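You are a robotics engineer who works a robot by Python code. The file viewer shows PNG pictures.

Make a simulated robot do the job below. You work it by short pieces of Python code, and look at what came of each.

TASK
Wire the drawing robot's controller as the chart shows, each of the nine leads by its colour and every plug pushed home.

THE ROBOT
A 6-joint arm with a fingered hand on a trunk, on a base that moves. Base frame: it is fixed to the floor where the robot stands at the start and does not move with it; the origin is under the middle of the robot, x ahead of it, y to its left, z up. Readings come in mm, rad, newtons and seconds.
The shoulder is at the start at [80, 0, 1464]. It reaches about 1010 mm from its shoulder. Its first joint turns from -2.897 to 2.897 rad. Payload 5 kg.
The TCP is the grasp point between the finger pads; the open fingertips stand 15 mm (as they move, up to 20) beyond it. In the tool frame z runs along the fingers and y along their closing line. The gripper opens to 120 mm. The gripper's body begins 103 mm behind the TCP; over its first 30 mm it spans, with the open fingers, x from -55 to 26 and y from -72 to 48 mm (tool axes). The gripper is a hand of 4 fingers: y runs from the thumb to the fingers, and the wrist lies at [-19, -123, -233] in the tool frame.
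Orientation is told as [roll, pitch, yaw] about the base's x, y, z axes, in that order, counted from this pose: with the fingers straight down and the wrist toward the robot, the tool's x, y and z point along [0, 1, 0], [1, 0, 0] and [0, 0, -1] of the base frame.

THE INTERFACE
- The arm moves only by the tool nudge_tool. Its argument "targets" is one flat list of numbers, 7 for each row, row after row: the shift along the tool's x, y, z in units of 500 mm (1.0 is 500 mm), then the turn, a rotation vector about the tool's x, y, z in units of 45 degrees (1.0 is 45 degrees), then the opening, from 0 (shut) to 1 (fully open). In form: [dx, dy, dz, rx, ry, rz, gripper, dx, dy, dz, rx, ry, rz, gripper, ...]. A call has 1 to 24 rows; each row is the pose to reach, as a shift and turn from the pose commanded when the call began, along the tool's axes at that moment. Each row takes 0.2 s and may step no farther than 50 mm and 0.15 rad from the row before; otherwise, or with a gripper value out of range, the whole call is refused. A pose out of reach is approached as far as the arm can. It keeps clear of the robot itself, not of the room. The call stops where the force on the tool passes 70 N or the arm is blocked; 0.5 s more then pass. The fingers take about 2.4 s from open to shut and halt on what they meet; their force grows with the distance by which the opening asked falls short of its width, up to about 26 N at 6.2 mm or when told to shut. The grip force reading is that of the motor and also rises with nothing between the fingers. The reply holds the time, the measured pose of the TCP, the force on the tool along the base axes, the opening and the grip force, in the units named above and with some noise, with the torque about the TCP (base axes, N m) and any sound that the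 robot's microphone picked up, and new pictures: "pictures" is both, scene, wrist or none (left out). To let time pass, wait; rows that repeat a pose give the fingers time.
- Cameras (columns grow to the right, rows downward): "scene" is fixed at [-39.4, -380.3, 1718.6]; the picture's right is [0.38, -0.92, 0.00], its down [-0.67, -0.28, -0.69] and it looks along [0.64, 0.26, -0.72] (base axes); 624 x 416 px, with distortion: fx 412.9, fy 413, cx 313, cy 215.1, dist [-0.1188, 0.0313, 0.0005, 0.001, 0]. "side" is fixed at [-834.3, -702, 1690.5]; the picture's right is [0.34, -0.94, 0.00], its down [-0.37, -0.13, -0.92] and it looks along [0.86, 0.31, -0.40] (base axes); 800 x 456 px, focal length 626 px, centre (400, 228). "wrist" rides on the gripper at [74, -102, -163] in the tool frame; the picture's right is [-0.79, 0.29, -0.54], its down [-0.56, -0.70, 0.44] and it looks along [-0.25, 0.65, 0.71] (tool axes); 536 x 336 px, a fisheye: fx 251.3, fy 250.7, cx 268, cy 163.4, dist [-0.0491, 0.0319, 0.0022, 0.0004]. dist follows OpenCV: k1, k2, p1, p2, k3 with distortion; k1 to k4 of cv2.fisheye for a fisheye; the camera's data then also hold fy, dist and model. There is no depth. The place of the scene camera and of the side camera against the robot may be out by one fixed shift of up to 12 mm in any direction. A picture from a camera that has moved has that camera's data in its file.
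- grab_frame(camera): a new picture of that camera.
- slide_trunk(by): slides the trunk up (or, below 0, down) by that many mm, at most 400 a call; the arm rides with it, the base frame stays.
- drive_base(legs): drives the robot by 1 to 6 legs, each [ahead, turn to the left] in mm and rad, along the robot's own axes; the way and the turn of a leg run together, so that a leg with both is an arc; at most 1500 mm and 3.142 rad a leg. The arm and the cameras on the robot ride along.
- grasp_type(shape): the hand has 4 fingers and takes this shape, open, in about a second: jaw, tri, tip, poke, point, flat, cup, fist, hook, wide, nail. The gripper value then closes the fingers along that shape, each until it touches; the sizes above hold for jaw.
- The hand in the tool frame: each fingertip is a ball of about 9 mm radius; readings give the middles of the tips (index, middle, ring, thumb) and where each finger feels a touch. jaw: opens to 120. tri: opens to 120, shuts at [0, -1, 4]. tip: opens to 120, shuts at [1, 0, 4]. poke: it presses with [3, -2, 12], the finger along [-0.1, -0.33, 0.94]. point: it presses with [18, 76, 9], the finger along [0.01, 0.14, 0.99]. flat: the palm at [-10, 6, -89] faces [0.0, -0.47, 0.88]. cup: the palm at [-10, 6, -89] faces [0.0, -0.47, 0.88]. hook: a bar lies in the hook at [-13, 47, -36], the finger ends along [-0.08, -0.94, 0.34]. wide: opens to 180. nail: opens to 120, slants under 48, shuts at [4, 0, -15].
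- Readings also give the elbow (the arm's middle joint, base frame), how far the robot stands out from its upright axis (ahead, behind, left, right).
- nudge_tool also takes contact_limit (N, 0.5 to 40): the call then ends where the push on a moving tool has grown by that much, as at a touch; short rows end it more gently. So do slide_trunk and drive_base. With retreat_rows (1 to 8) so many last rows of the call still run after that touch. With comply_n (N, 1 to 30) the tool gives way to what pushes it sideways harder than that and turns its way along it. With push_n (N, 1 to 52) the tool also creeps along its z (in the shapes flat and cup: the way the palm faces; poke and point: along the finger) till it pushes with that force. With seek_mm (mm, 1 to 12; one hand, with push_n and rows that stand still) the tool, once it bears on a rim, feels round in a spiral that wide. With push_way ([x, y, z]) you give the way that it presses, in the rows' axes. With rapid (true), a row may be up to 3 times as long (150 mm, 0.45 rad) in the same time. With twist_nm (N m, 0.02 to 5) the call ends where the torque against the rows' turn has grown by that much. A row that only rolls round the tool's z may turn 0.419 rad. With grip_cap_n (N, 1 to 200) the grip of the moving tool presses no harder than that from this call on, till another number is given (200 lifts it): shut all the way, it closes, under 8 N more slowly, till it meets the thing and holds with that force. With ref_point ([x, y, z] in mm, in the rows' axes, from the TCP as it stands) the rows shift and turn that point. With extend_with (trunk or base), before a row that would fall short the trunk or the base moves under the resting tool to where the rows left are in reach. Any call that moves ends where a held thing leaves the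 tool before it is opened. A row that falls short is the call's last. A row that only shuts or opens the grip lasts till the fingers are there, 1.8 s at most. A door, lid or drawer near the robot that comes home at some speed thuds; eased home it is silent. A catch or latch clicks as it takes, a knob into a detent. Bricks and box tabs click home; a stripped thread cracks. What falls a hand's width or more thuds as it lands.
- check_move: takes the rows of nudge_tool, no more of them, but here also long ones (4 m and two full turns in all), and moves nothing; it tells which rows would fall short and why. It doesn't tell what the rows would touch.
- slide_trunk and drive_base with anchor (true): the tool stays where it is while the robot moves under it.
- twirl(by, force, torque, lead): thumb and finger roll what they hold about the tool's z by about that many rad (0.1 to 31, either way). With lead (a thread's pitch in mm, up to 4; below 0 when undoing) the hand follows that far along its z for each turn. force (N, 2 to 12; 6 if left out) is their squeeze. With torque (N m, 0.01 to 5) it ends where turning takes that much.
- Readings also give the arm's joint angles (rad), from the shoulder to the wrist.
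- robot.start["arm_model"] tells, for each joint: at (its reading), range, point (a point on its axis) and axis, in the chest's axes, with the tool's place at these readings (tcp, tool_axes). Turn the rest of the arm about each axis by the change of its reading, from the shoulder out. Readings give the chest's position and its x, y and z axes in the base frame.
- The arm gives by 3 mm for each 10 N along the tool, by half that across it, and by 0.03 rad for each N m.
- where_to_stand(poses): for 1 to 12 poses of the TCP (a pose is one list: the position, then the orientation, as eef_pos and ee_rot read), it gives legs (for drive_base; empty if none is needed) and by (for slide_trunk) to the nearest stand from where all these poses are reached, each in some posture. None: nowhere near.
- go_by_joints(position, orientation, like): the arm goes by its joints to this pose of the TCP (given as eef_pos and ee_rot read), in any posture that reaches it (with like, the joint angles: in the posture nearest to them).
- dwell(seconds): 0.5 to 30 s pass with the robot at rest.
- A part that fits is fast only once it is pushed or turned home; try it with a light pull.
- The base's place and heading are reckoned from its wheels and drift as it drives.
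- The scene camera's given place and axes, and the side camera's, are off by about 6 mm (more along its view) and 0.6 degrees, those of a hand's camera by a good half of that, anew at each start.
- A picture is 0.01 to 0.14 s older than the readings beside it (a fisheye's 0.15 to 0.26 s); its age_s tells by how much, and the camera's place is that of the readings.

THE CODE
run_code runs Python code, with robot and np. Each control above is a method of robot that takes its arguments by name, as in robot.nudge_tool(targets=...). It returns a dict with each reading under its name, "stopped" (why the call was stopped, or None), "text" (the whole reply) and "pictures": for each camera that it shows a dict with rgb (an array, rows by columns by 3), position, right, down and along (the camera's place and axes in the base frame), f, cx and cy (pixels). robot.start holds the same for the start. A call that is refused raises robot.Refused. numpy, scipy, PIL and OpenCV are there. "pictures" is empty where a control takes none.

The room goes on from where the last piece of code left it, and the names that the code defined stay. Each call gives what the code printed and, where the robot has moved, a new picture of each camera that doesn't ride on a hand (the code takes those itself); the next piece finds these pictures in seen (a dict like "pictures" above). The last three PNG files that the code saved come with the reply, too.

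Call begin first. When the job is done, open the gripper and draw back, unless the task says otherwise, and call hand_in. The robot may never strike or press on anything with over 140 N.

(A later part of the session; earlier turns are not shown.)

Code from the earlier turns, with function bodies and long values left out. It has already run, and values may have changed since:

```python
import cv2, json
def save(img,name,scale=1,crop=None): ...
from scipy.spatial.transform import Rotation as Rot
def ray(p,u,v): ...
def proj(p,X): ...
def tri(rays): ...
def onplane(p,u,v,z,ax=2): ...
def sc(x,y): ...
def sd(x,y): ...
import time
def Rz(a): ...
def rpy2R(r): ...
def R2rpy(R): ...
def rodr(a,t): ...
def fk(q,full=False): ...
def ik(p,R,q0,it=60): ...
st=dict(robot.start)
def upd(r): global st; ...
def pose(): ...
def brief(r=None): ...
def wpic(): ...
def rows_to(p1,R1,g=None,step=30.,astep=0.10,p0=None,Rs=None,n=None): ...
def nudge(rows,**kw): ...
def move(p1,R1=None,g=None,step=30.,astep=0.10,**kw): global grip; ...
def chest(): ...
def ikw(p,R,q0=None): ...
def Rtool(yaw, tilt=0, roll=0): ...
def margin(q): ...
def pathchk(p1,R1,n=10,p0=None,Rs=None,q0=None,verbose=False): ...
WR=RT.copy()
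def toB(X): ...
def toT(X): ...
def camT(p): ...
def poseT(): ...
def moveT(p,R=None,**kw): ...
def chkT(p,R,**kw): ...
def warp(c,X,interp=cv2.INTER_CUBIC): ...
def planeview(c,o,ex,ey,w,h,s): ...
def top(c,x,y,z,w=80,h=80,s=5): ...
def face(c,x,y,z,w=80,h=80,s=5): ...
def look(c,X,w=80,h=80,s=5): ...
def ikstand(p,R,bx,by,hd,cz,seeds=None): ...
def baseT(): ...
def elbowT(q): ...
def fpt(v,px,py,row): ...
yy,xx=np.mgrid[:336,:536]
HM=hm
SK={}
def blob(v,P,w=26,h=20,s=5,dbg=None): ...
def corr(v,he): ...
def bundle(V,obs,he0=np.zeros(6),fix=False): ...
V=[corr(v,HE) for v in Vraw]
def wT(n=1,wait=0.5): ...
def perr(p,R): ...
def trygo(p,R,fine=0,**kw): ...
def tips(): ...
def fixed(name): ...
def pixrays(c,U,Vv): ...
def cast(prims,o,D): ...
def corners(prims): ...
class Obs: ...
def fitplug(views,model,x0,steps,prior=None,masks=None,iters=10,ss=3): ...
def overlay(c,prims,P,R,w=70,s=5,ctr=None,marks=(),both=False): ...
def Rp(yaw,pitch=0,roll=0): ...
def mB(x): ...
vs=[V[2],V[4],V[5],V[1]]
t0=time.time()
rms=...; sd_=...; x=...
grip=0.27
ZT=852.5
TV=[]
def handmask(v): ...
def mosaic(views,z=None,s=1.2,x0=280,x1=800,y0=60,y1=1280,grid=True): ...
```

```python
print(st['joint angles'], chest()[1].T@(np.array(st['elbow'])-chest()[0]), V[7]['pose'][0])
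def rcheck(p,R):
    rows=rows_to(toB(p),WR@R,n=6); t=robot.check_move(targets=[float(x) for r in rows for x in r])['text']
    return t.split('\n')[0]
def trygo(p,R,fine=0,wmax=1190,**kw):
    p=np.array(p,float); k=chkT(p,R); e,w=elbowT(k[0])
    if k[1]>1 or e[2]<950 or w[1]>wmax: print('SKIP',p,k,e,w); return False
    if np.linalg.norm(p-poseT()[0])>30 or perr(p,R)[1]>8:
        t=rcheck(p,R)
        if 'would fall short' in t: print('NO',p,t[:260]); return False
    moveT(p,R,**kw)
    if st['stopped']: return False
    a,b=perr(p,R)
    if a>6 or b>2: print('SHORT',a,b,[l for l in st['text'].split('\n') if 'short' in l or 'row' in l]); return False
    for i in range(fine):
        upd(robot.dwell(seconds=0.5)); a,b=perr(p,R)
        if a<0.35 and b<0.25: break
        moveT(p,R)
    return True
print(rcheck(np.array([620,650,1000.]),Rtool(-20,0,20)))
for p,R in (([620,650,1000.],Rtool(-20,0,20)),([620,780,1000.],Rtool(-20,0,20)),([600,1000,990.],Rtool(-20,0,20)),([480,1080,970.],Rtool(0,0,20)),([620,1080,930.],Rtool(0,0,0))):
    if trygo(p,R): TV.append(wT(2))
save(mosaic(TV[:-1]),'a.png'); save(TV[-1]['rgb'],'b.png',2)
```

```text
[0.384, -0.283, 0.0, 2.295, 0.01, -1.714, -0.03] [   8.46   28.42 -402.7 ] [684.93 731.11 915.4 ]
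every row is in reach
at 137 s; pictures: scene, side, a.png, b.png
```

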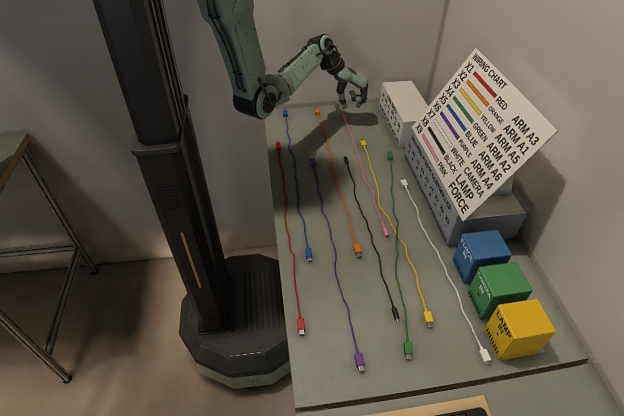

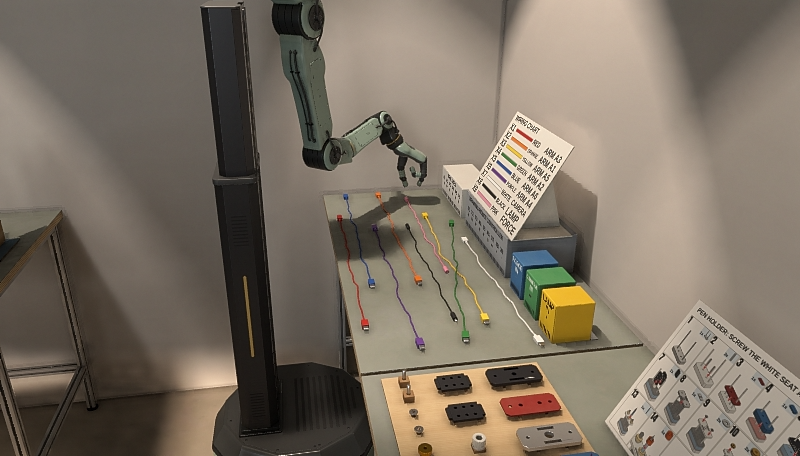

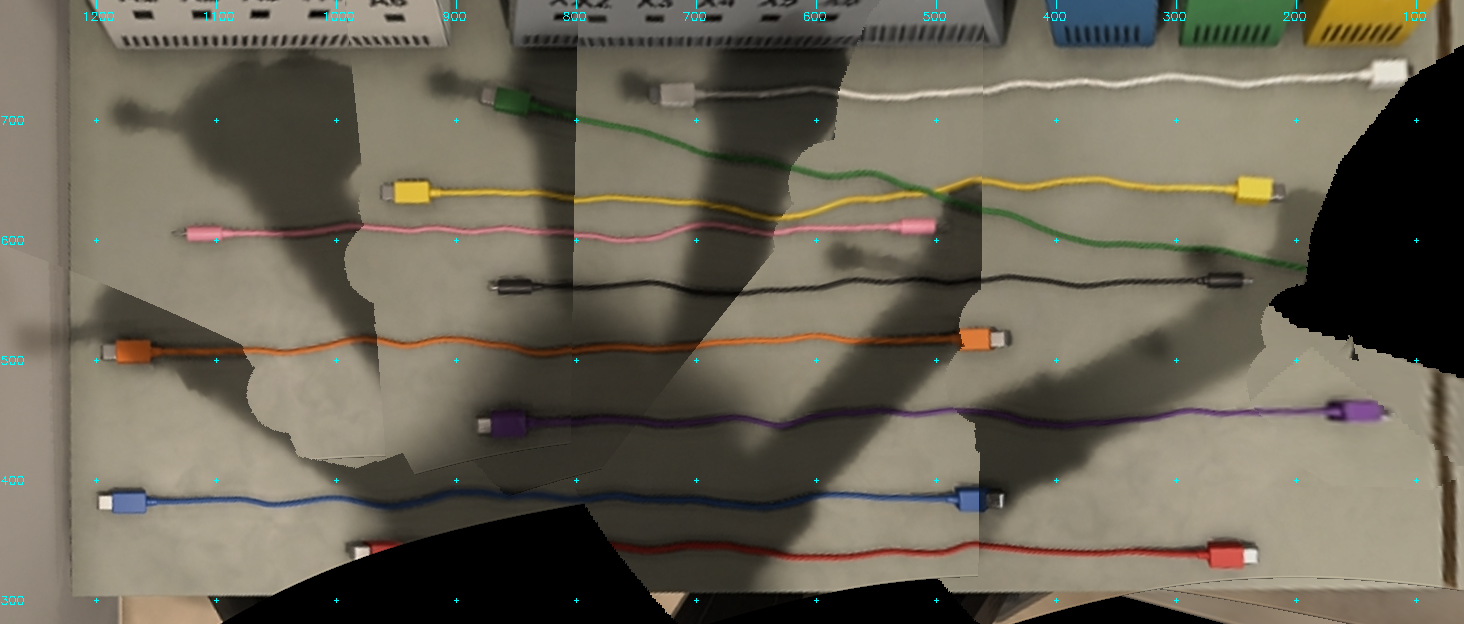

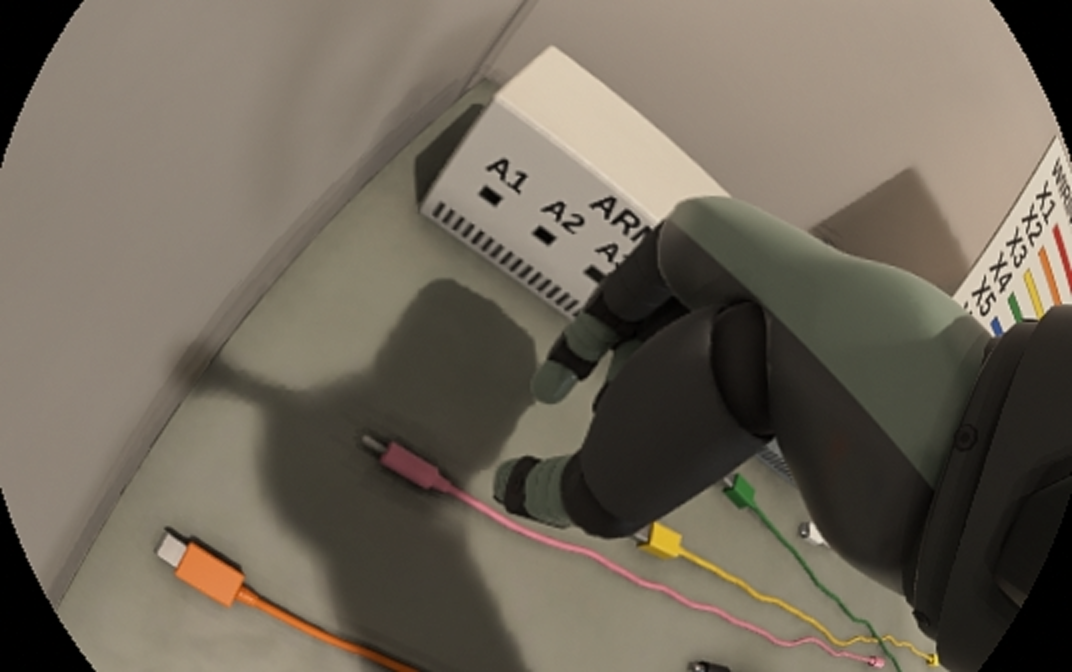

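```python
PB=[('b',-28,0,17,13),('b',0,11.7,11.8,7.8),('c',-37,-28,3.0)]
PIN=np.array([1.2,-0.6,4.5])
def graspR(psi,al,mode='A',yo=0,ro=0):
    # psi: plug axis heading (deg, table frame)
    R=Rtool(-90,al) if mode=='A' else Rtool(90,-al)
    return Rz(np.radians(psi+yo))@Rot.from_rotvec([np.radians(ro),0,0]).as_matrix()@R
def fingermask(v):
    m=HM.copy(); m[:, :300][HM[:, :300]>0]=0; m[(np.hypot(xx-268,yy-163.4)>268)]=1
    p,R=v['pose']; t=v['tips']
    def ball(Q,r):
        uv=proj(v,p+R@Q); rr=251*r/np.linalg.norm(p+R@Q-v['position']); return (int(round(uv[0])),int(round(uv[1]))),int(np.ceil(rr))
    (a,ra),(b,rb)=ball(t[0],10),ball(t[3],10)
    cv2.circle(m,a,ra,1,-1); cv2.circle(m,b,rb,1,-1)
    cv2.line(m,a,(a[0]+60,a[1]-62),1,2*ra+2); cv2.line(m,b,(b[0]+60,b[1]+8),1,2*rb+6)
    return m
def locate(P,psi,prims=PB,h=6.5,views=None,iters=8):
    mod=lambda x:(prims,np.array([x[0],x[1],ZT+h]),Rp(x[2]))
    x,sd,rms=fitplug(views,mod,[P[0],P[1],psi],[.4,.4,1.5],prior=[4,4,8],masks=[fingermask(v) for v in views],iters=iters,ss=2)
    return x,rms,mod(x)
def hover(P,psi,al=20,back=55,up=38,mode='A',**kw):
    R=graspR(psi,al,mode); a=Rp(psi)[:,0]*(1 if mode=='A' else -1)
    return trygo(np.array([P[0],P[1],ZT+up])-a*back-R@PIN,R,**kw)
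grip=0.22
trygo([630,950,930.],graspR(91,20))
print(hover([638,950],91))
v=wT(2); x,rms,M=locate([638,950],91,views=[v]); print(x,rms,st['finger_gap'],st['fingertips'])
im=v['rgb'].copy(); im[fingermask(v)>0]//=2
save(np.hstack([overlay(v,*M),cv2.resize(im[130:305,150:325],None,fx=2,fy=2)]),'a.png')
```

```text
True
[637.53 948.4   90.55] [15.4] 26.2 [[0.9, 21.9, 4.3], [-12.4, -4.0, -56.0], [-33.4, -7.6, -65.2], [0.0, -23.4, 3.4]]
at 140 s; pictures: scene, side, a.png
```

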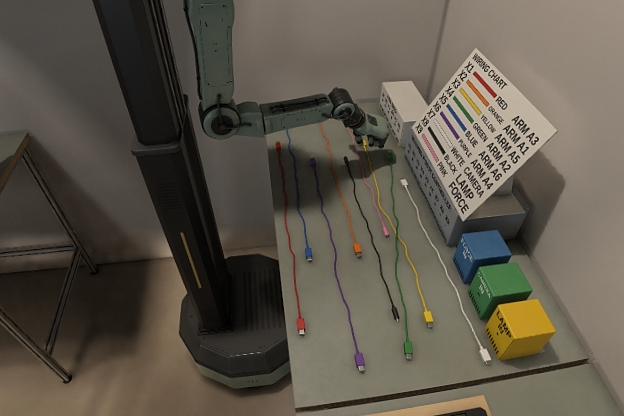

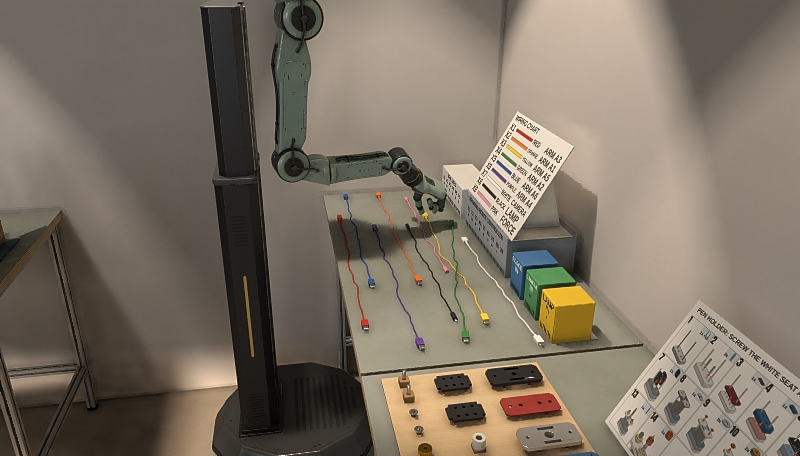

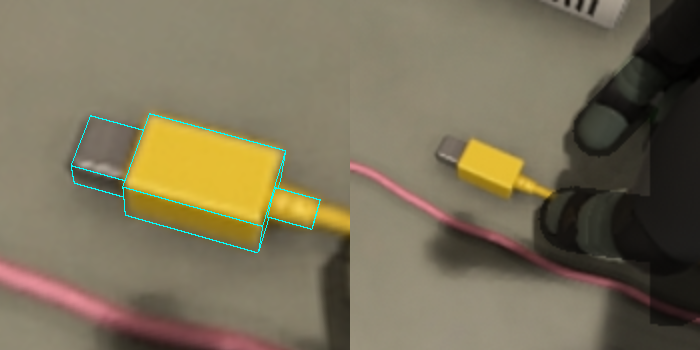

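```python
def rel(dT,g=None,step=2.,**kw):
    # straight shift given in the table frame
    global grip
    if g is not None: grip=g
    R=poseT()[1]; d=R.T@np.array(dT,float); n=int(min(24,max(1,np.ceil(np.linalg.norm(d)/step))))
    return nudge([list(d*k/n/500)+[0,0,0,grip] for k in range(1,n+1)],**kw)
def FT(r=None):
    r=r or st; return np.array(r.get('mean force',r['contact_force']))@WR
def pinch():
    p,R=poseT(); t=tips(); return p+R@((t[0]+t[3])/2)
def rest(t=0.5): return upd(robot.dwell(seconds=t))
Pp=np.array([x[0],x[1],ZT+6.5]); psi=x[2]; Rg=graspR(psi,20)
G=Pp-Rp(psi)[:,0]*15; G[2]=ZT+9
trygo(G+[0,0,22]-Rg@PIN,Rg,fine=2); print(pinch(),G)
trygo(G+[0,0,5]-Rg@PIN,Rg,fine=2); print(pinch(),FT())
r=rel([0,0,-9],step=0.5,contact_limit=2.5); print(r['text']); rest(); print(pinch(),FT())
v=wT(); save(overlay(v,*M,both=True,w=80),'a.png')
```

```text
[637.34 932.43 883.75] [637.68 933.4  861.5 ]
[637.27 933.28 867.25] [ 0.14 -0.55  0.9 ]
time_s: 149.5
eef_pos: [1126.0, -81.6, 866.2]
ee_rot: [0.35, 0.005, -1.036]
contact_force: [0.0, 0.4, 0.0]
torque: [-0.03, -0.01, 0.04]
finger_gap: 26.5
gripper_force: 0.1
shape: tip
fingertips: [[0.9, 21.9, 4.3], [-12.4, -4.0, -56.0], [-33.4, -7.6, -65.2], [0.0, -23.4, 3.4]]
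joint angles: [-0.307, -0.182, 0.0, 1.695, 0.115, -0.803, 0.375]
elbow: [730.2, 197.0, 1137.3]
joints allow a turn about the tool's z of: [2.618, -3.142]
trunk travel left (down, up): [-823.0, 17.0]
robot x, y, heading: [719.7, 238.7, -1.038]
stands out: [543.0, 296.0, 338.0, 338.0]
chest position: [714.5, 243.3, 1544.3]
chest axes: [[0.5075, -0.8617, 0.0], [0.8617, 0.5075, 0.0], [0.0, 0.0, 1.0]]
stopped in row 13: the force on the tool changed by as much as was asked; the commanded pose now lies on the row's line, as far along as the tool got
[637.77 932.75 862.64] [-0.25  0.35  0.51]
at 151 s; pictures: scene, side, a.png
```

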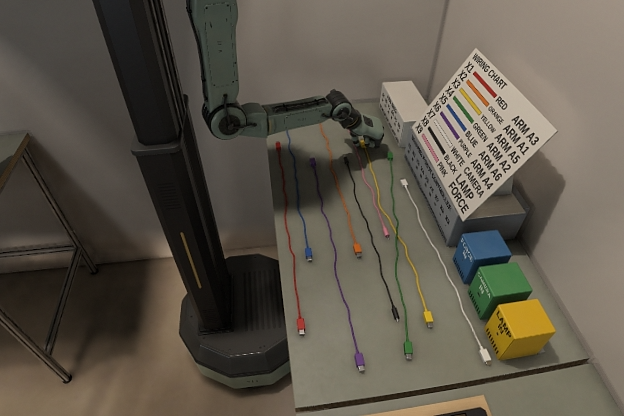

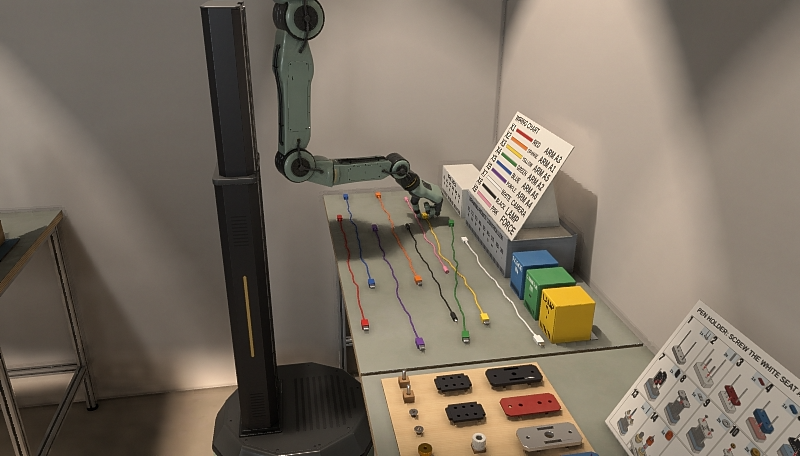

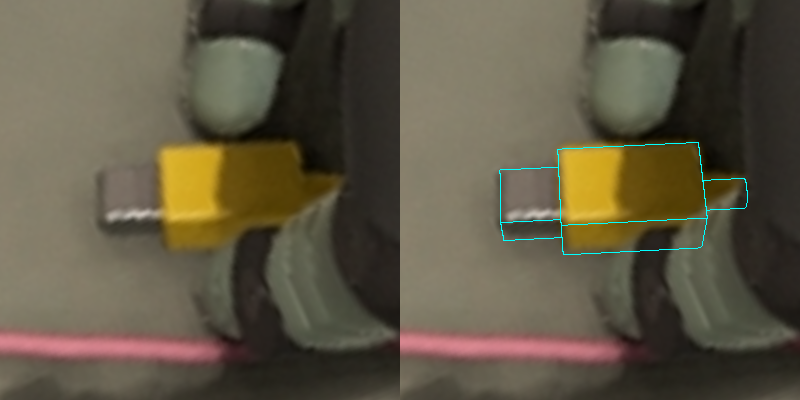

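```python
for i in range(3):
    rel([0,0,-0.7]); rest(); print(pinch(),FT())
    if FT()[2]>1.5: break
r=nudge([[0]*6+[0.0]]*3); grip=0.0; rest(); print(st['text'])
v1=wT(2)
rel([0,0,30],step=4); rest(); print(st['finger_gap'],st['gripper_force'],st['fingertips'],FT())
v2=wT(2)
def toTool(v,P,R): p,Rt=v['pose']; return Rt.T@(P-p),Rt.T@R
def fromTool(v,Pt,Rt_): p,Rt=v['pose']; return p+Rt@Pt,Rt@Rt_
Ph,Rh=toTool(v1,M[1],M[2])
save(np.hstack([overlay(v1,*M,both=True,w=70),overlay(v2,PB,*fromTool(v2,Ph,Rh),both=True,w=70)]),'a.png')
```

```text
[638.27 932.83 862.  ] [ 0.14 -0.06  2.34]
time_s: 154.0
eef_pos: [1125.3, -81.1, 865.4]
ee_rot: [0.35, 0.005, -1.036]
contact_force: [0.1, -0.7, -0.1]
mean force: [-0.18, 0.03, 1.31]
torque: [0.01, 0.02, 0.04]
finger_gap: 14.1
gripper_force: 11.4
shape: tip
fingertips: [[2.2, 14.3, 4.0], [-10.7, -2.5, -68.8], [-33.0, -5.3, -77.6], [1.6, -15.9, 3.3]]
touch: [[1.1, 8.0, 4.4], -, -, [0.4, -10.7, 4.0]]
joint angles: [-0.307, -0.183, 0.0, 1.696, 0.115, -0.801, 0.375]
elbow: [728.2, 196.8, 1133.5]
trunk travel left (down, up): [-823.0, 17.0]
robot x, y, heading: [719.7, 238.7, -1.038]
stands out: [541.0, 296.0, 338.0, 338.0]
chest position: [714.5, 243.3, 1544.3]
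chest axes: [[0.5075, -0.8617, 0.0001], [0.8617, 0.5075, 0.0], [-0.0001, 0.0, 1.0]]
14.0 12.2 [[2.2, 14.3, 4.0], [-10.7, -2.5, -68.8], [-33.0, -5.3, -77.6], [1.6, -15.9, 3.3]] [-0.05 -0.36 -0.14]
at 158 s; pictures: scene, side, a.png
```

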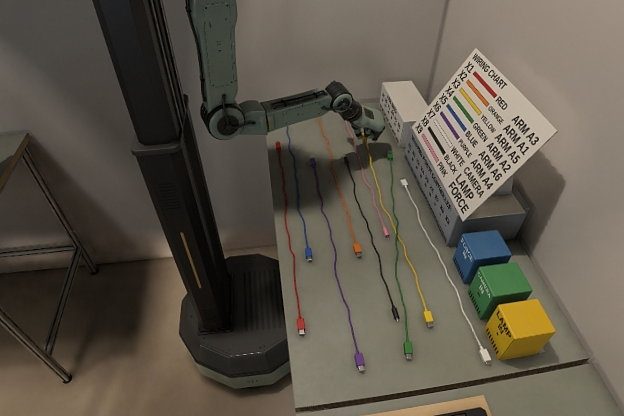

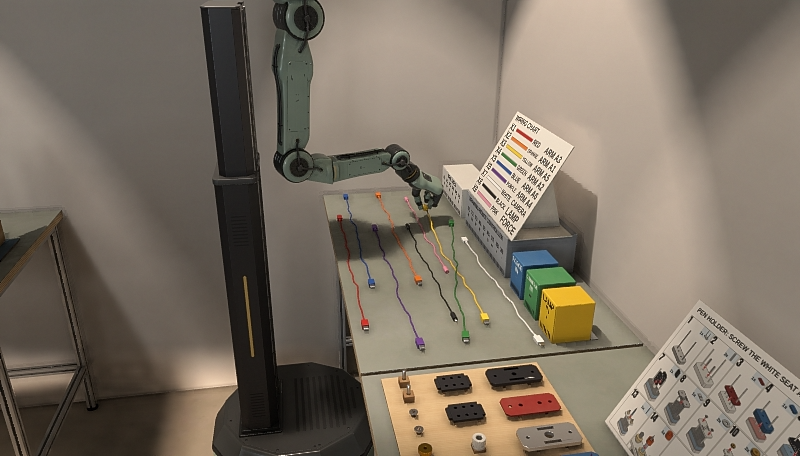

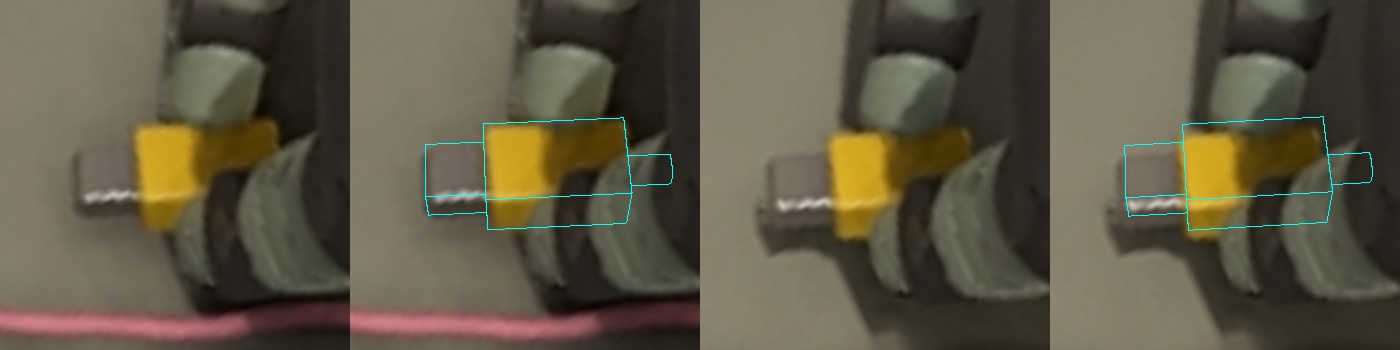

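```python
def inhand(v,Ph,Rh,prims=PB,prior=(2,1,2,3,5,4),iters=10,mask=None):
    P0,R0_=fromTool(v,Ph,Rh); piv=np.array([-14,0,0.])
    def mod(x):
        R=R0_@Rp(x[3],x[4],x[5]); return prims,P0+R0_@(piv+x[:3])-R@piv,R
    x,sd,rms=fitplug([v],mod,np.zeros(6),[.4,.4,.6,1.5,2,2],prior=prior,masks=[fingermask(v) if mask is None else mask],iters=iters,ss=3)
    M=mod(x); return x,sd,rms,M,toTool(v,M[1],M[2])
x,sd_,rms,M2,(Ph2,Rh2)=inhand(v2,Ph,Rh); print(x,sd_,rms)
FY=0.3
def toolfor(Ph,Rh,Pw,Rw):
    R=Rw@Rh.T; return Pw-R@Ph,R
def before(name,d,Ph,Rh,nose=11.7,off=(0,0)):
    Rw=Rp(FY); return toolfor(Ph,Rh,SK[name]+Rw@[-nose-d,off[0],off[1]],Rw)
p,R=before('A5',25,Ph,Rh); print(p,chkT(p,R),elbowT(chkT(p,R)[0]))
trygo([660,950,910.],graspR(45,20),step=15,astep=0.07); trygo(p,R,fine=2,step=15,astep=0.07)
v3=wT(2); x,sd_,rms,M3,(Ph3,Rh3)=inhand(v3,Ph,Rh); print(x,sd_,rms,st['gripper_force'],st['finger_gap'],st['fingertips'])
save(np.hstack([overlay(v2,*M2),overlay(v3,*M3,both=True)]),'a.png'); save(v3['rgb'],'b.png',2)
```

```text
[ 1.77  0.58 -5.32 -5.58 10.54 -8.07] [0.12 0.47 0.81 0.51 0.61 1.19] [36.2]
[706.81 981.78 906.91] (array([-0.76,  0.38,  0.  ,  1.12, -0.68, -1.74,  2.42]), np.float64(0.0), 0.27, np.float64(0.31)) (array([ 365.97,  870.12, 1181.23]), array([ 608.51, 1103.42, 1119.81]))
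[ 1.35 -0.71 -4.8   0.35 -1.15 -0.51] [0.14 0.48 0.77 1.12 1.98 2.34] [12.8] 11.5 12.6 [[2.9, 14.2, 4.4], [-10.5, -2.5, -68.8], [-33.0, -5.3, -77.6], [1.6, -15.9, 3.3]]
at 167 s; pictures: scene, side, a.png, b.png
```

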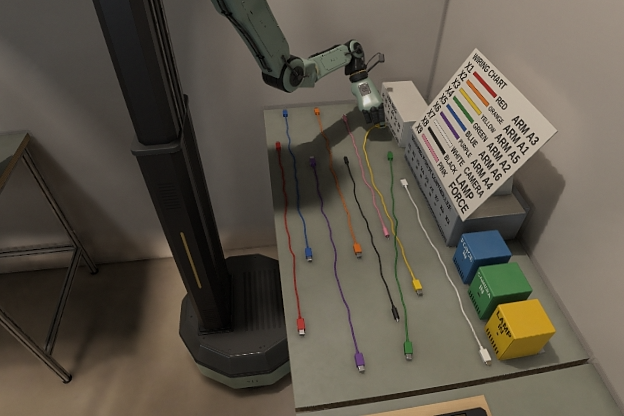

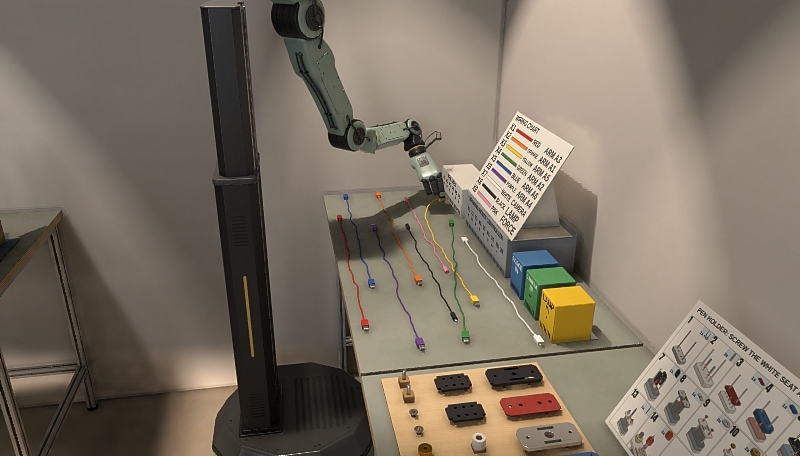

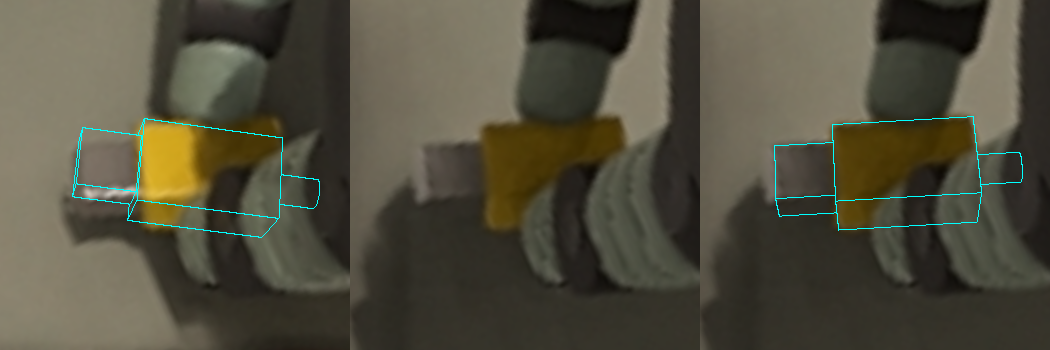

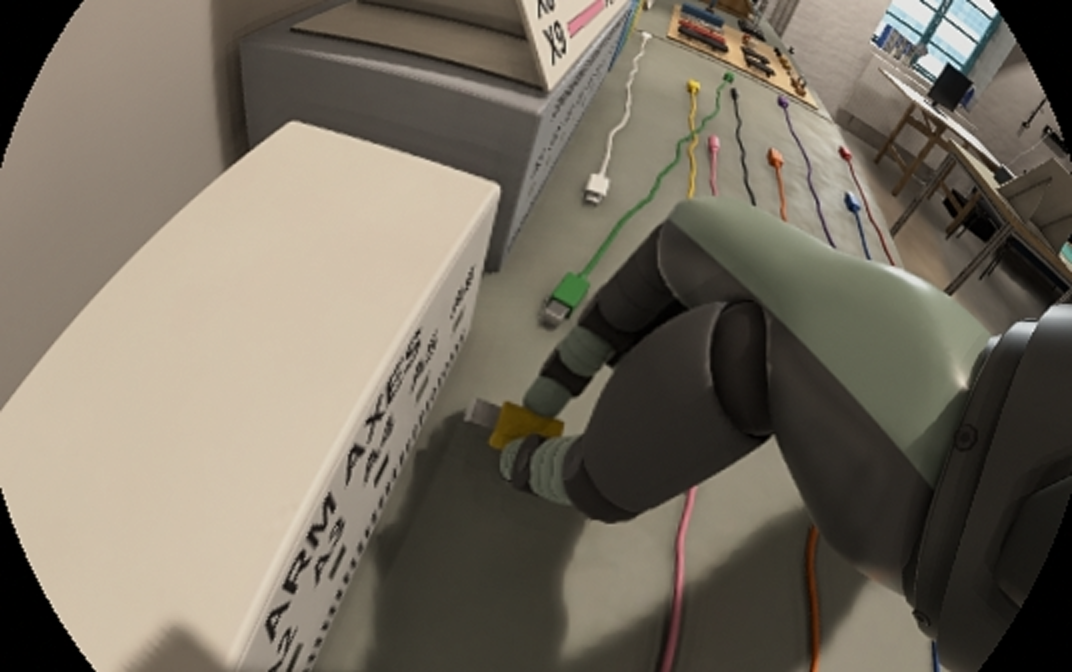

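```python
ims=[]
for i in range(3):
    rest(2); v=wT(2); x,sd_,rms,M3,(Ph3,Rh3)=inhand(v,Ph,Rh); print(st['time_s'],x,rms,st['gripper_force'],st['finger_gap'],st['fingertips'][0],st['fingertips'][3],st.get('touch'))
    ims.append(overlay(v,*M3))
save(np.hstack(ims),'a.png')
```

```text
171.5 [ 1.56 -0.53 -4.52 -0.56 -2.47 -0.76] [13.6] 11.7 12.6 [2.9, 14.2, 4.4] [0.7, -16.9, 2.4] [[2.9, 8.4, 4.2], None, None, [1.3, -9.4, 3.7]]
174.1 [ 1.57 -0.73 -4.85 -0.32 -2.19 -0.59] [13.7] 11.9 12.6 [2.9, 14.2, 4.4] [0.7, -16.9, 2.4] [[2.1, 8.0, 4.3], None, None, [1.1, -8.5, 4.2]]
176.6 [ 1.57 -0.63 -4.74 -0.41 -2.09 -0.8 ] [13.8] 12.0 12.6 [2.9, 14.2, 4.4] [0.7, -16.9, 2.4] [[2.6, 8.5, 3.9], None, None, [0.0, -9.2, 4.0]]
at 177 s; pictures: scene, side, a.png
```

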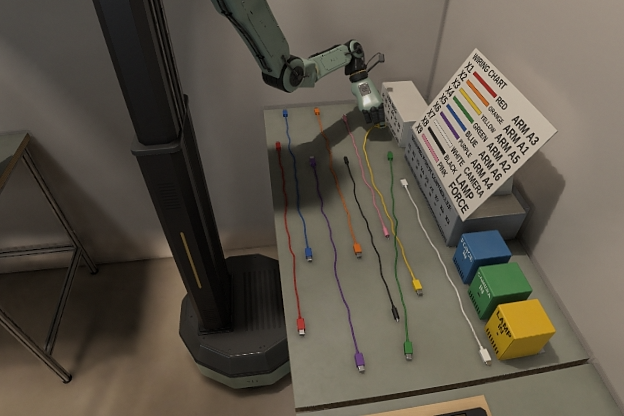

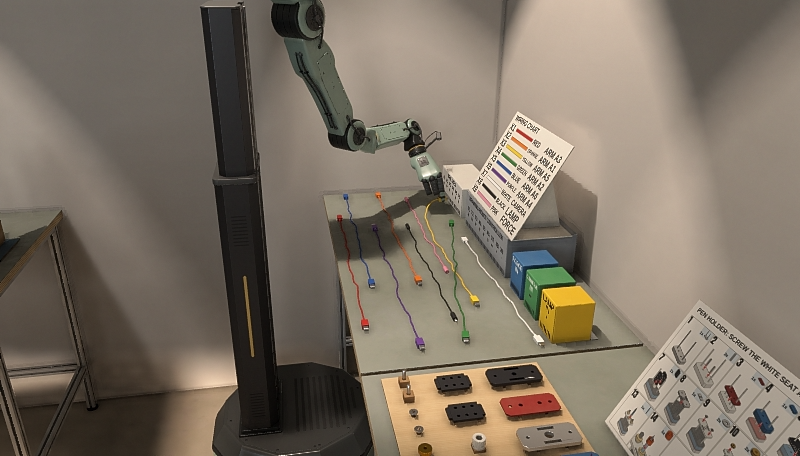

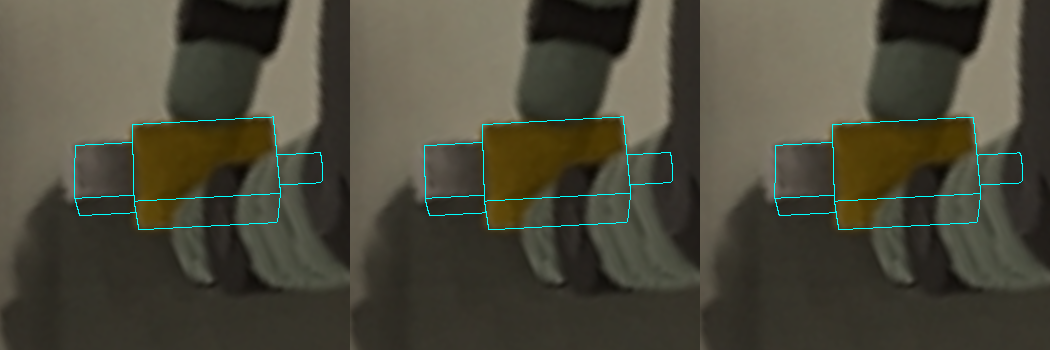

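```python
def plugnow(Ph,Rh): p,R=poseT(); return p+R@Ph,R@Rh
def ypr(R): a=Rot.from_matrix(R).as_euler('ZYX',degrees=True); return a*[1,-1,1]
def touchdown(dmax,step=0.4,thr=1.2,dirn=(0,0,-1)):
    rest(); F0=FT(); d=np.array(dirn,float); log=[]
    for i in range(int(dmax/step)):
        rel(d*step); rest(); f=-(FT()-F0)@d; log.append((round(float(poseT()[0]@np.abs(d)),2),round(float(f),2)))
        if f>thr: break
    return log
p,R=poseT(); trygo(p+[-20,0,-28],R,fine=1)
print(pinch(),plugnow(Ph,Rh)[0],plugnow(Ph3,Rh3)[0],ypr(plugnow(Ph3,Rh3)[1]))
rel([0,0,-(plugnow(Ph3,Rh3)[0][2]-ZT-6.5-3)]); 
print(touchdown(10,0.6)); print(pinch(),plugnow(Ph,Rh)[0],plugnow(Ph3,Rh3)[0],st['torque'])
v=wT(2); x,sd_,rms,M3,_=inhand(v,Ph,Rh); print(x,rms)
save(overlay(v,*M3,both=True,marks=[v['pose'][0]+v['pose'][1]@v['tips'][i] for i in(0,3)]),'a.png')
```

```text
[688.76 982.08 876.94] [703.55 980.85 873.12] [705.12 980.13 867.86] [-0.39 -2.04 -0.69]
[(872.7, 0.02), (871.9, -0.04), (872.1, -0.11), (870.0, -0.08), (869.1, 0.09), (867.4, 0.02), (867.1, -0.17), (867.0, 0.11), (867.0, -0.17), (866.4, 1.19), (865.9, 1.98)]
[688.76 979.82 863.03] [703.08 979.04 859.52] [704.65 978.32 854.26] [0.01, 0.02, 0.0]
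[ 1.76  0.11 -1.57 -0.83  6.5   1.68] [21.5]
at 191 s; pictures: scene, side, a.png
```

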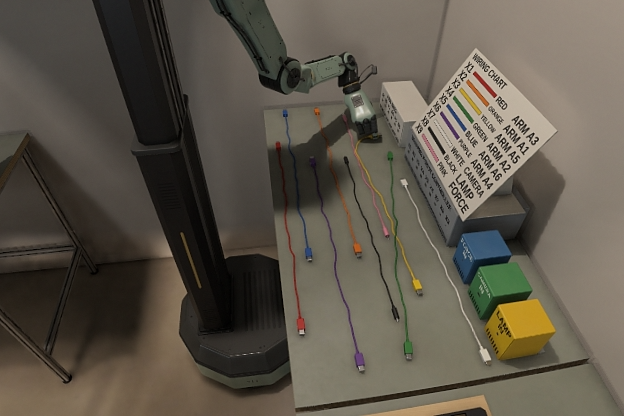

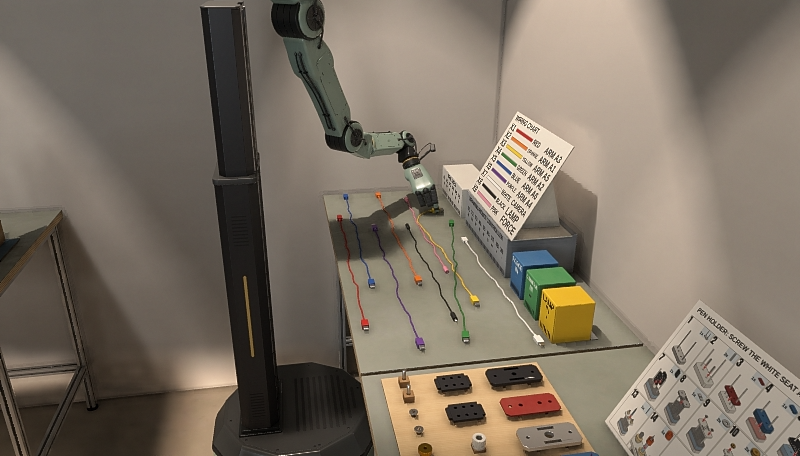

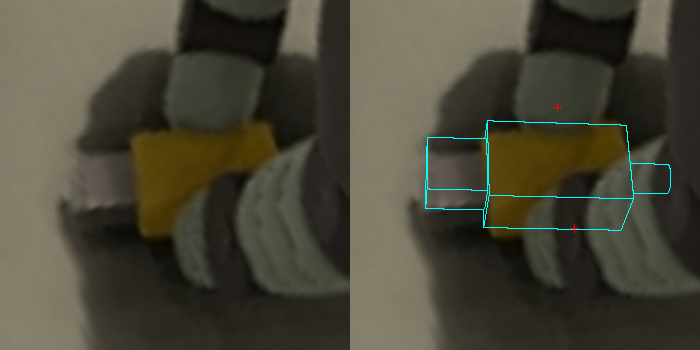

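```python
def chroma(v,k=450,wi=0.25):
    I=v['rgb'].astype(np.float32); s_=I.sum(2,keepdims=True)+15; q=dict(v); q['rgb']=(I+5)/s_*k+wi*s_/3; return q
def fingermask(v,rt=13.5):
    m=HM.copy(); m[:, :300][HM[:, :300]>0]=0; m[(np.hypot(xx-268,yy-163.4)>268)]=1
    p,R=v['pose']; t=v['tips']
    def ball(Q,r):
        uv=proj(v,p+R@Q); rr=251*r/np.linalg.norm(p+R@Q-v['position']); return (int(round(uv[0])),int(round(uv[1]))),int(np.ceil(rr))
    (a,ra),(b,rb)=ball(t[0]+[0,1,-3],8),ball(t[3]+[0,0,-1],rt-1)
    cv2.circle(m,a,ra,1,-1); cv2.circle(m,(b[0]+1,b[1]),rb,1,-1)
    cv2.line(m,a,(a[0]+60,a[1]-62),1,2*ra); cv2.line(m,(b[0]+8,b[1]),(b[0]+60,b[1]+4),1,2*rb+4)
    return m
def inhand(v,Ph,Rh,prims=PB,prior=(2,2,0.6,3,4,3),iters=10,mask=None,wi=0.25,x0=None):
    P0,R0_=fromTool(v,Ph,Rh); piv=np.array([-14,0,0.])
    def mod(x):
        R=R0_@Rp(x[3],x[4],x[5]); return prims,P0+R0_@(piv+x[:3])-R@piv,R
    x,sd,rms=fitplug([chroma(v,wi=wi)],mod,np.zeros(6) if x0 is None else np.array(x0,float),[.4,.4,.6,1.5,2,2],prior=prior,masks=[fingermask(v) if mask is None else mask],iters=iters,ss=3)
    M=mod(x); return x,sd,rms,M,toTool(v,M[1],M[2])
Ph=Ph+Rh@[0,0,-1.3]
ims=[]
for vv in (v2,v3,v):
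    x,sd_,rms,M3,_=inhand(vv,Ph,Rh); print(x,sd_,rms); ims.append(overlay(vv,*M3))
rel([0,0,25],step=4)
p,R=before('A5',8,Ph,Rh); trygo(p,R,fine=3,step=10)
v=wT(3); x,sd_,rms,M3,(Ph3,Rh3)=inhand(v,Ph,Rh); print(x,sd_,rms); ims.append(overlay(v,*M3))
print(M3[1]+M3[2]@[11.7,0,0]-SK['A5'],ypr(M3[2]))
save(np.hstack(ims),'a.png')
```

```text
[ 0.95  1.9  -0.07  0.84  0.55 -1.45] [0.15 0.35 0.56 0.87 1.44 2.1 ] [15.6]
[ 1.07  1.64 -0.23  0.04 -1.86 -2.47] [0.17 0.34 0.55 0.83 1.35 1.92] [10.3]
[ 1.78  1.47 -0.14  4.69  2.07  1.9 ] [0.12 0.34 0.56 0.76 1.08 2.43] [12.7]
[ 1.57  0.98 -0.05  0.31  0.27 -1.46] [0.16 0.35 0.56 0.83 1.33 1.93] [9.6]
[-6.65  1.44  0.77] [ 0.44 -0.07 -1.28]
at 199 s; pictures: scene, side, a.png
```

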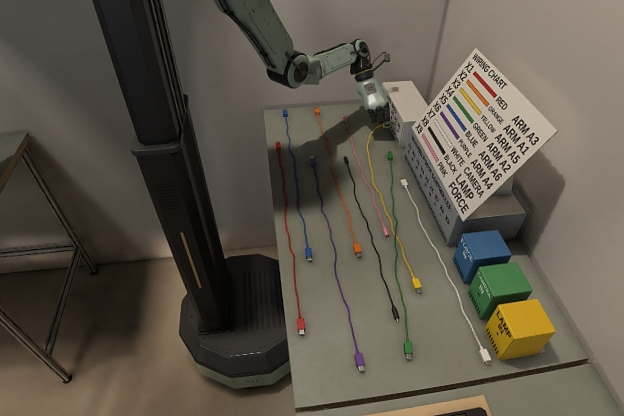

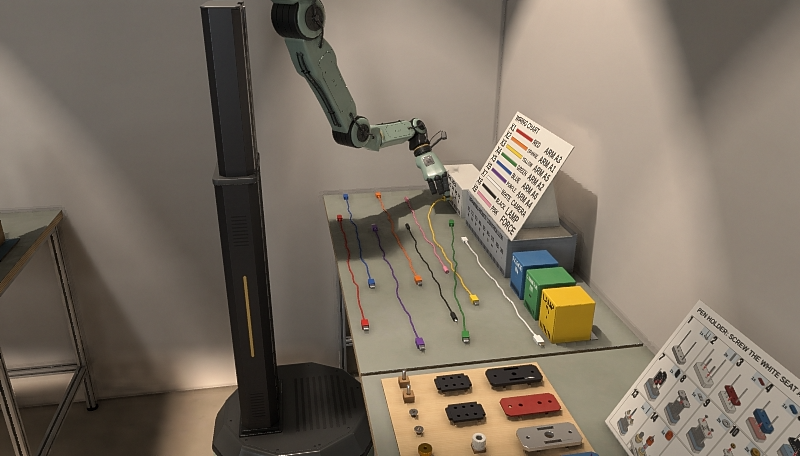

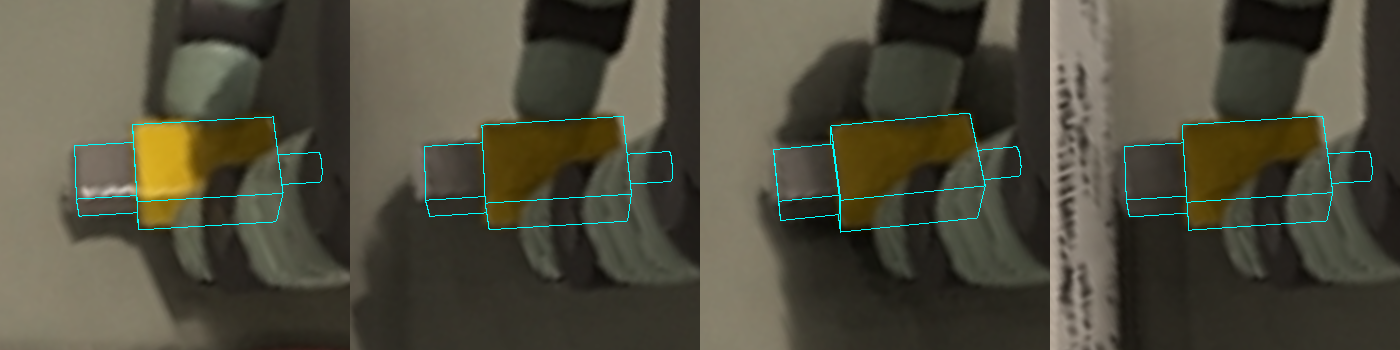

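```python
def noserr(name,Ph,Rh,nose=11.7):
    P,R=plugnow(Ph,Rh); return Rp(FY).T@(P+R@[nose,0,0]-SK[name])
def align(name,d,Ph,Rh,nose=11.7,off=(0,0),n=5,tol=0.3):
    for i in range(n):
        rest(); e=noserr(name,Ph,Rh,nose)-np.array([-d,off[0],off[1]])
        if np.abs(e[1:]).max()<tol and abs(e[0])<1: break
        rel(-Rp(FY)@e*(1 if i<1 else 0.7))
    return noserr(name,Ph,Rh,nose)
Ph,Rh=Ph3,Rh3
print(align('A5',3,Ph,Rh))
r=rel([10,0,0],step=0.5,contact_limit=3); print(r['stopped']); rest(); print(noserr('A5',Ph,Rh),FT(),st['torque'])
v=wT(2); save(overlay(v,PB,*plugnow(Ph,Rh),both=True),'a.png')
```

```text
[-2.95  1.05  0.37]
stopped in row 9: the force on the tool changed by as much as was asked; the commanded pose now lies on the row's line, as far along as the tool got
[-0.68  0.16  0.57] [-1.22  0.03 -0.4 ] [0.03, -0.04, 0.01]
at 210 s; pictures: scene, side, a.png
```

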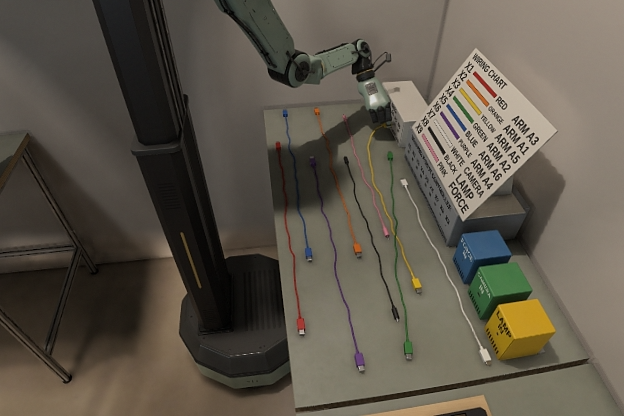

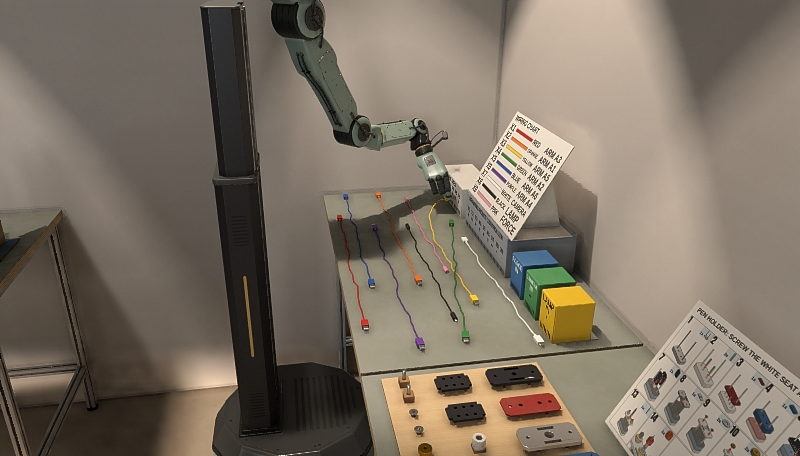

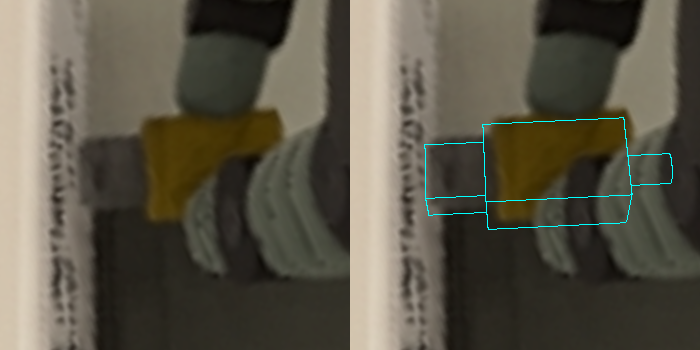

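```python
x,sd_,rms,M3,(Ph3,Rh3)=inhand(v,Ph,Rh); print(x,rms,noserr('A5',Ph3,Rh3))
rel([-3,0,0]); v=wT(2); x,sd_,rms,M3,(Ph3,Rh3)=inhand(v,Ph,Rh); print(x,rms,noserr('A5',Ph3,Rh3))
Ph,Rh=Ph3,Rh3
print(align('A5',1.5,Ph,Rh))
r=rel([4,0,0],step=0.5,contact_limit=2.5); print(r['stopped']); rest(); print(noserr('A5',Ph,Rh),FT())
def way(): return [float(a) for a in poseT()[1].T@Rp(FY)[:,0]]
if r['stopped']:
    r=nudge([[0]*6+[grip]]*6,push_n=8,seek_mm=3,push_way=way()); print(r['text'])
rest(); print(noserr('A5',Ph,Rh),FT())
v=wT(2); save(overlay(v,PB,*plugnow(Ph,Rh),both=True),'a.png')
```

```text
[-1.45 -1.42 -0.42  5.46  7.06 -3.77] [10.0] [-2.45  1.22  3.29]
[-0.43  1.96 -0.26  1.09  5.11 -4.51] [10.0] [-4.25  2.23  3.55]
[-1.52  0.38  0.75]
stopped in row 9: the force on the tool changed by as much as was asked; the commanded pose now lies on the row's line, as far along as the tool got
[ 1.51 -0.6   0.25] [-0.25 -0.29 -0.3 ]
time_s: 239.1
eef_pos: [1217.5, -144.5, 908.7]
ee_rot: [0.332, 0.004, -2.586]
contact_force: [-5.1, 3.7, 2.5]
mean force: [-2.03, 5.25, 0.72]
torque: [-0.05, 0.07, 0.01]
finger_gap: 9.2
gripper_force: 25.8
shape: tip
fingertips: [[1.4, 13.4, 4.6], [-10.7, -2.4, -69.5], [-33.0, -5.3, -77.6], [1.6, -16.1, 2.9]]
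touch: [[1.1, 8.4, 5.0], -, -, [1.2, -9.2, 3.1]]
joint angles: [-0.714, 0.449, 0.0, 1.023, -0.681, -1.677, 2.37]
elbow: [955.8, 104.4, 1190.6]
joints allow a turn about the tool's z of: [0.698, -5.061]
the tool went since the first touch: [3.8, -3.6, 0.7]
trunk travel left (down, up): [-823.0, 17.0]
robot x, y, heading: [719.7, 238.7, -1.038]
stands out: [615.0, 296.0, 424.0, 338.0]
chest position: [713.8, 243.7, 1542.3]
chest axes: [[0.5073, -0.8618, 0.0007], [0.8618, 0.5073, 0.0001], [-0.0005, 0.0005, 1.0]]
[8.   0.66 2.09] [-5.24 -1.58  2.18]
at 240 s; pictures: scene, side, a.png
```

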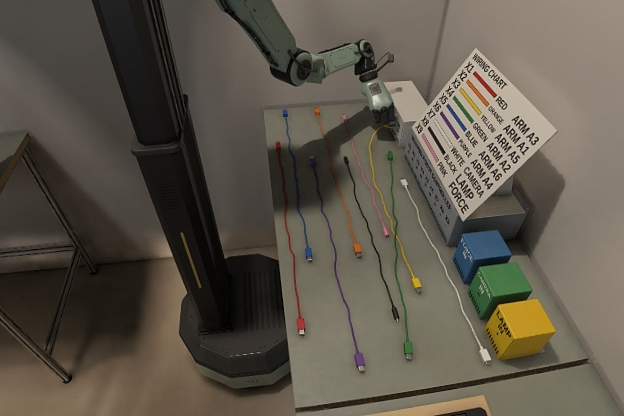

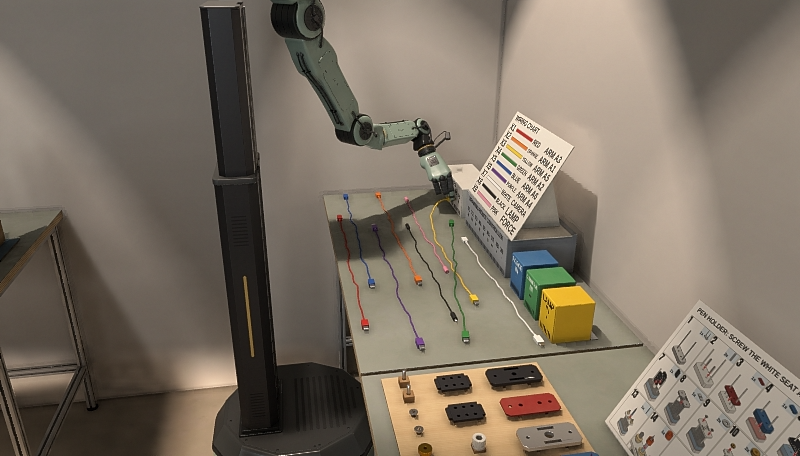

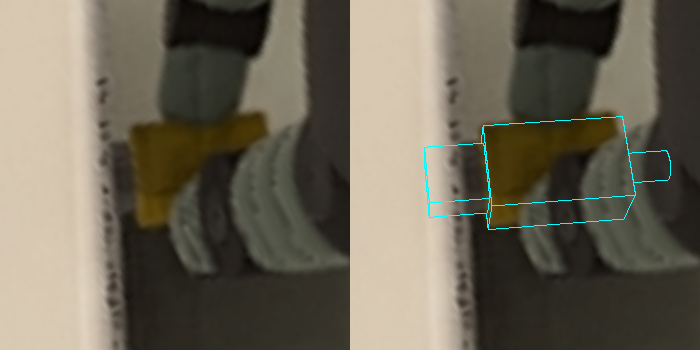

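```python
def extra(r=None):
    r=r or st; skip=('time_s','eef_pos','ee_rot','contact_force','mean force','torque','finger_gap','gripper_force','shape','fingertips','touch','joint','elbow','trunk','robot x','stands','chest')
    return [l for l in r['text'].split('\n') if not l.startswith(skip)]
for i in range(8):
    r=rel([1.0,0,0],step=0.5); e=extra(); rest(); print(noserr('A5',Ph,Rh),FT(),st['finger_gap'],st['gripper_force'],e,extra())
    if FT()[0]<-14: break
v=wT(2); save(overlay(v,PB,*plugnow(Ph,Rh),both=True),'a.png')
```

```text
[8.05 0.75 2.09] [-5.57 -1.67  2.  ] 9.2 25.9 [] []
[8.52 0.58 2.13] [-9.05 -0.53  2.76] 9.2 25.7 [] []
[7.2  0.9  1.03] [-9.68 -1.19  4.17] 9.2 25.9 [] []
[7.3  1.07 1.23] [-9.91 -1.89  2.95] 9.2 25.8 [] []
[7.8  0.97 1.16] [-13.37  -1.77   2.95] 10.0 26.1 [] []
[7.95 1.23 1.16] [-13.84  -1.43   2.89] 10.0 26.3 [] []
[8.17 1.21 1.23] [-16.1   -1.41   3.39] 10.1 26.1 [] []
at 249 s; pictures: scene, side, a.png
```

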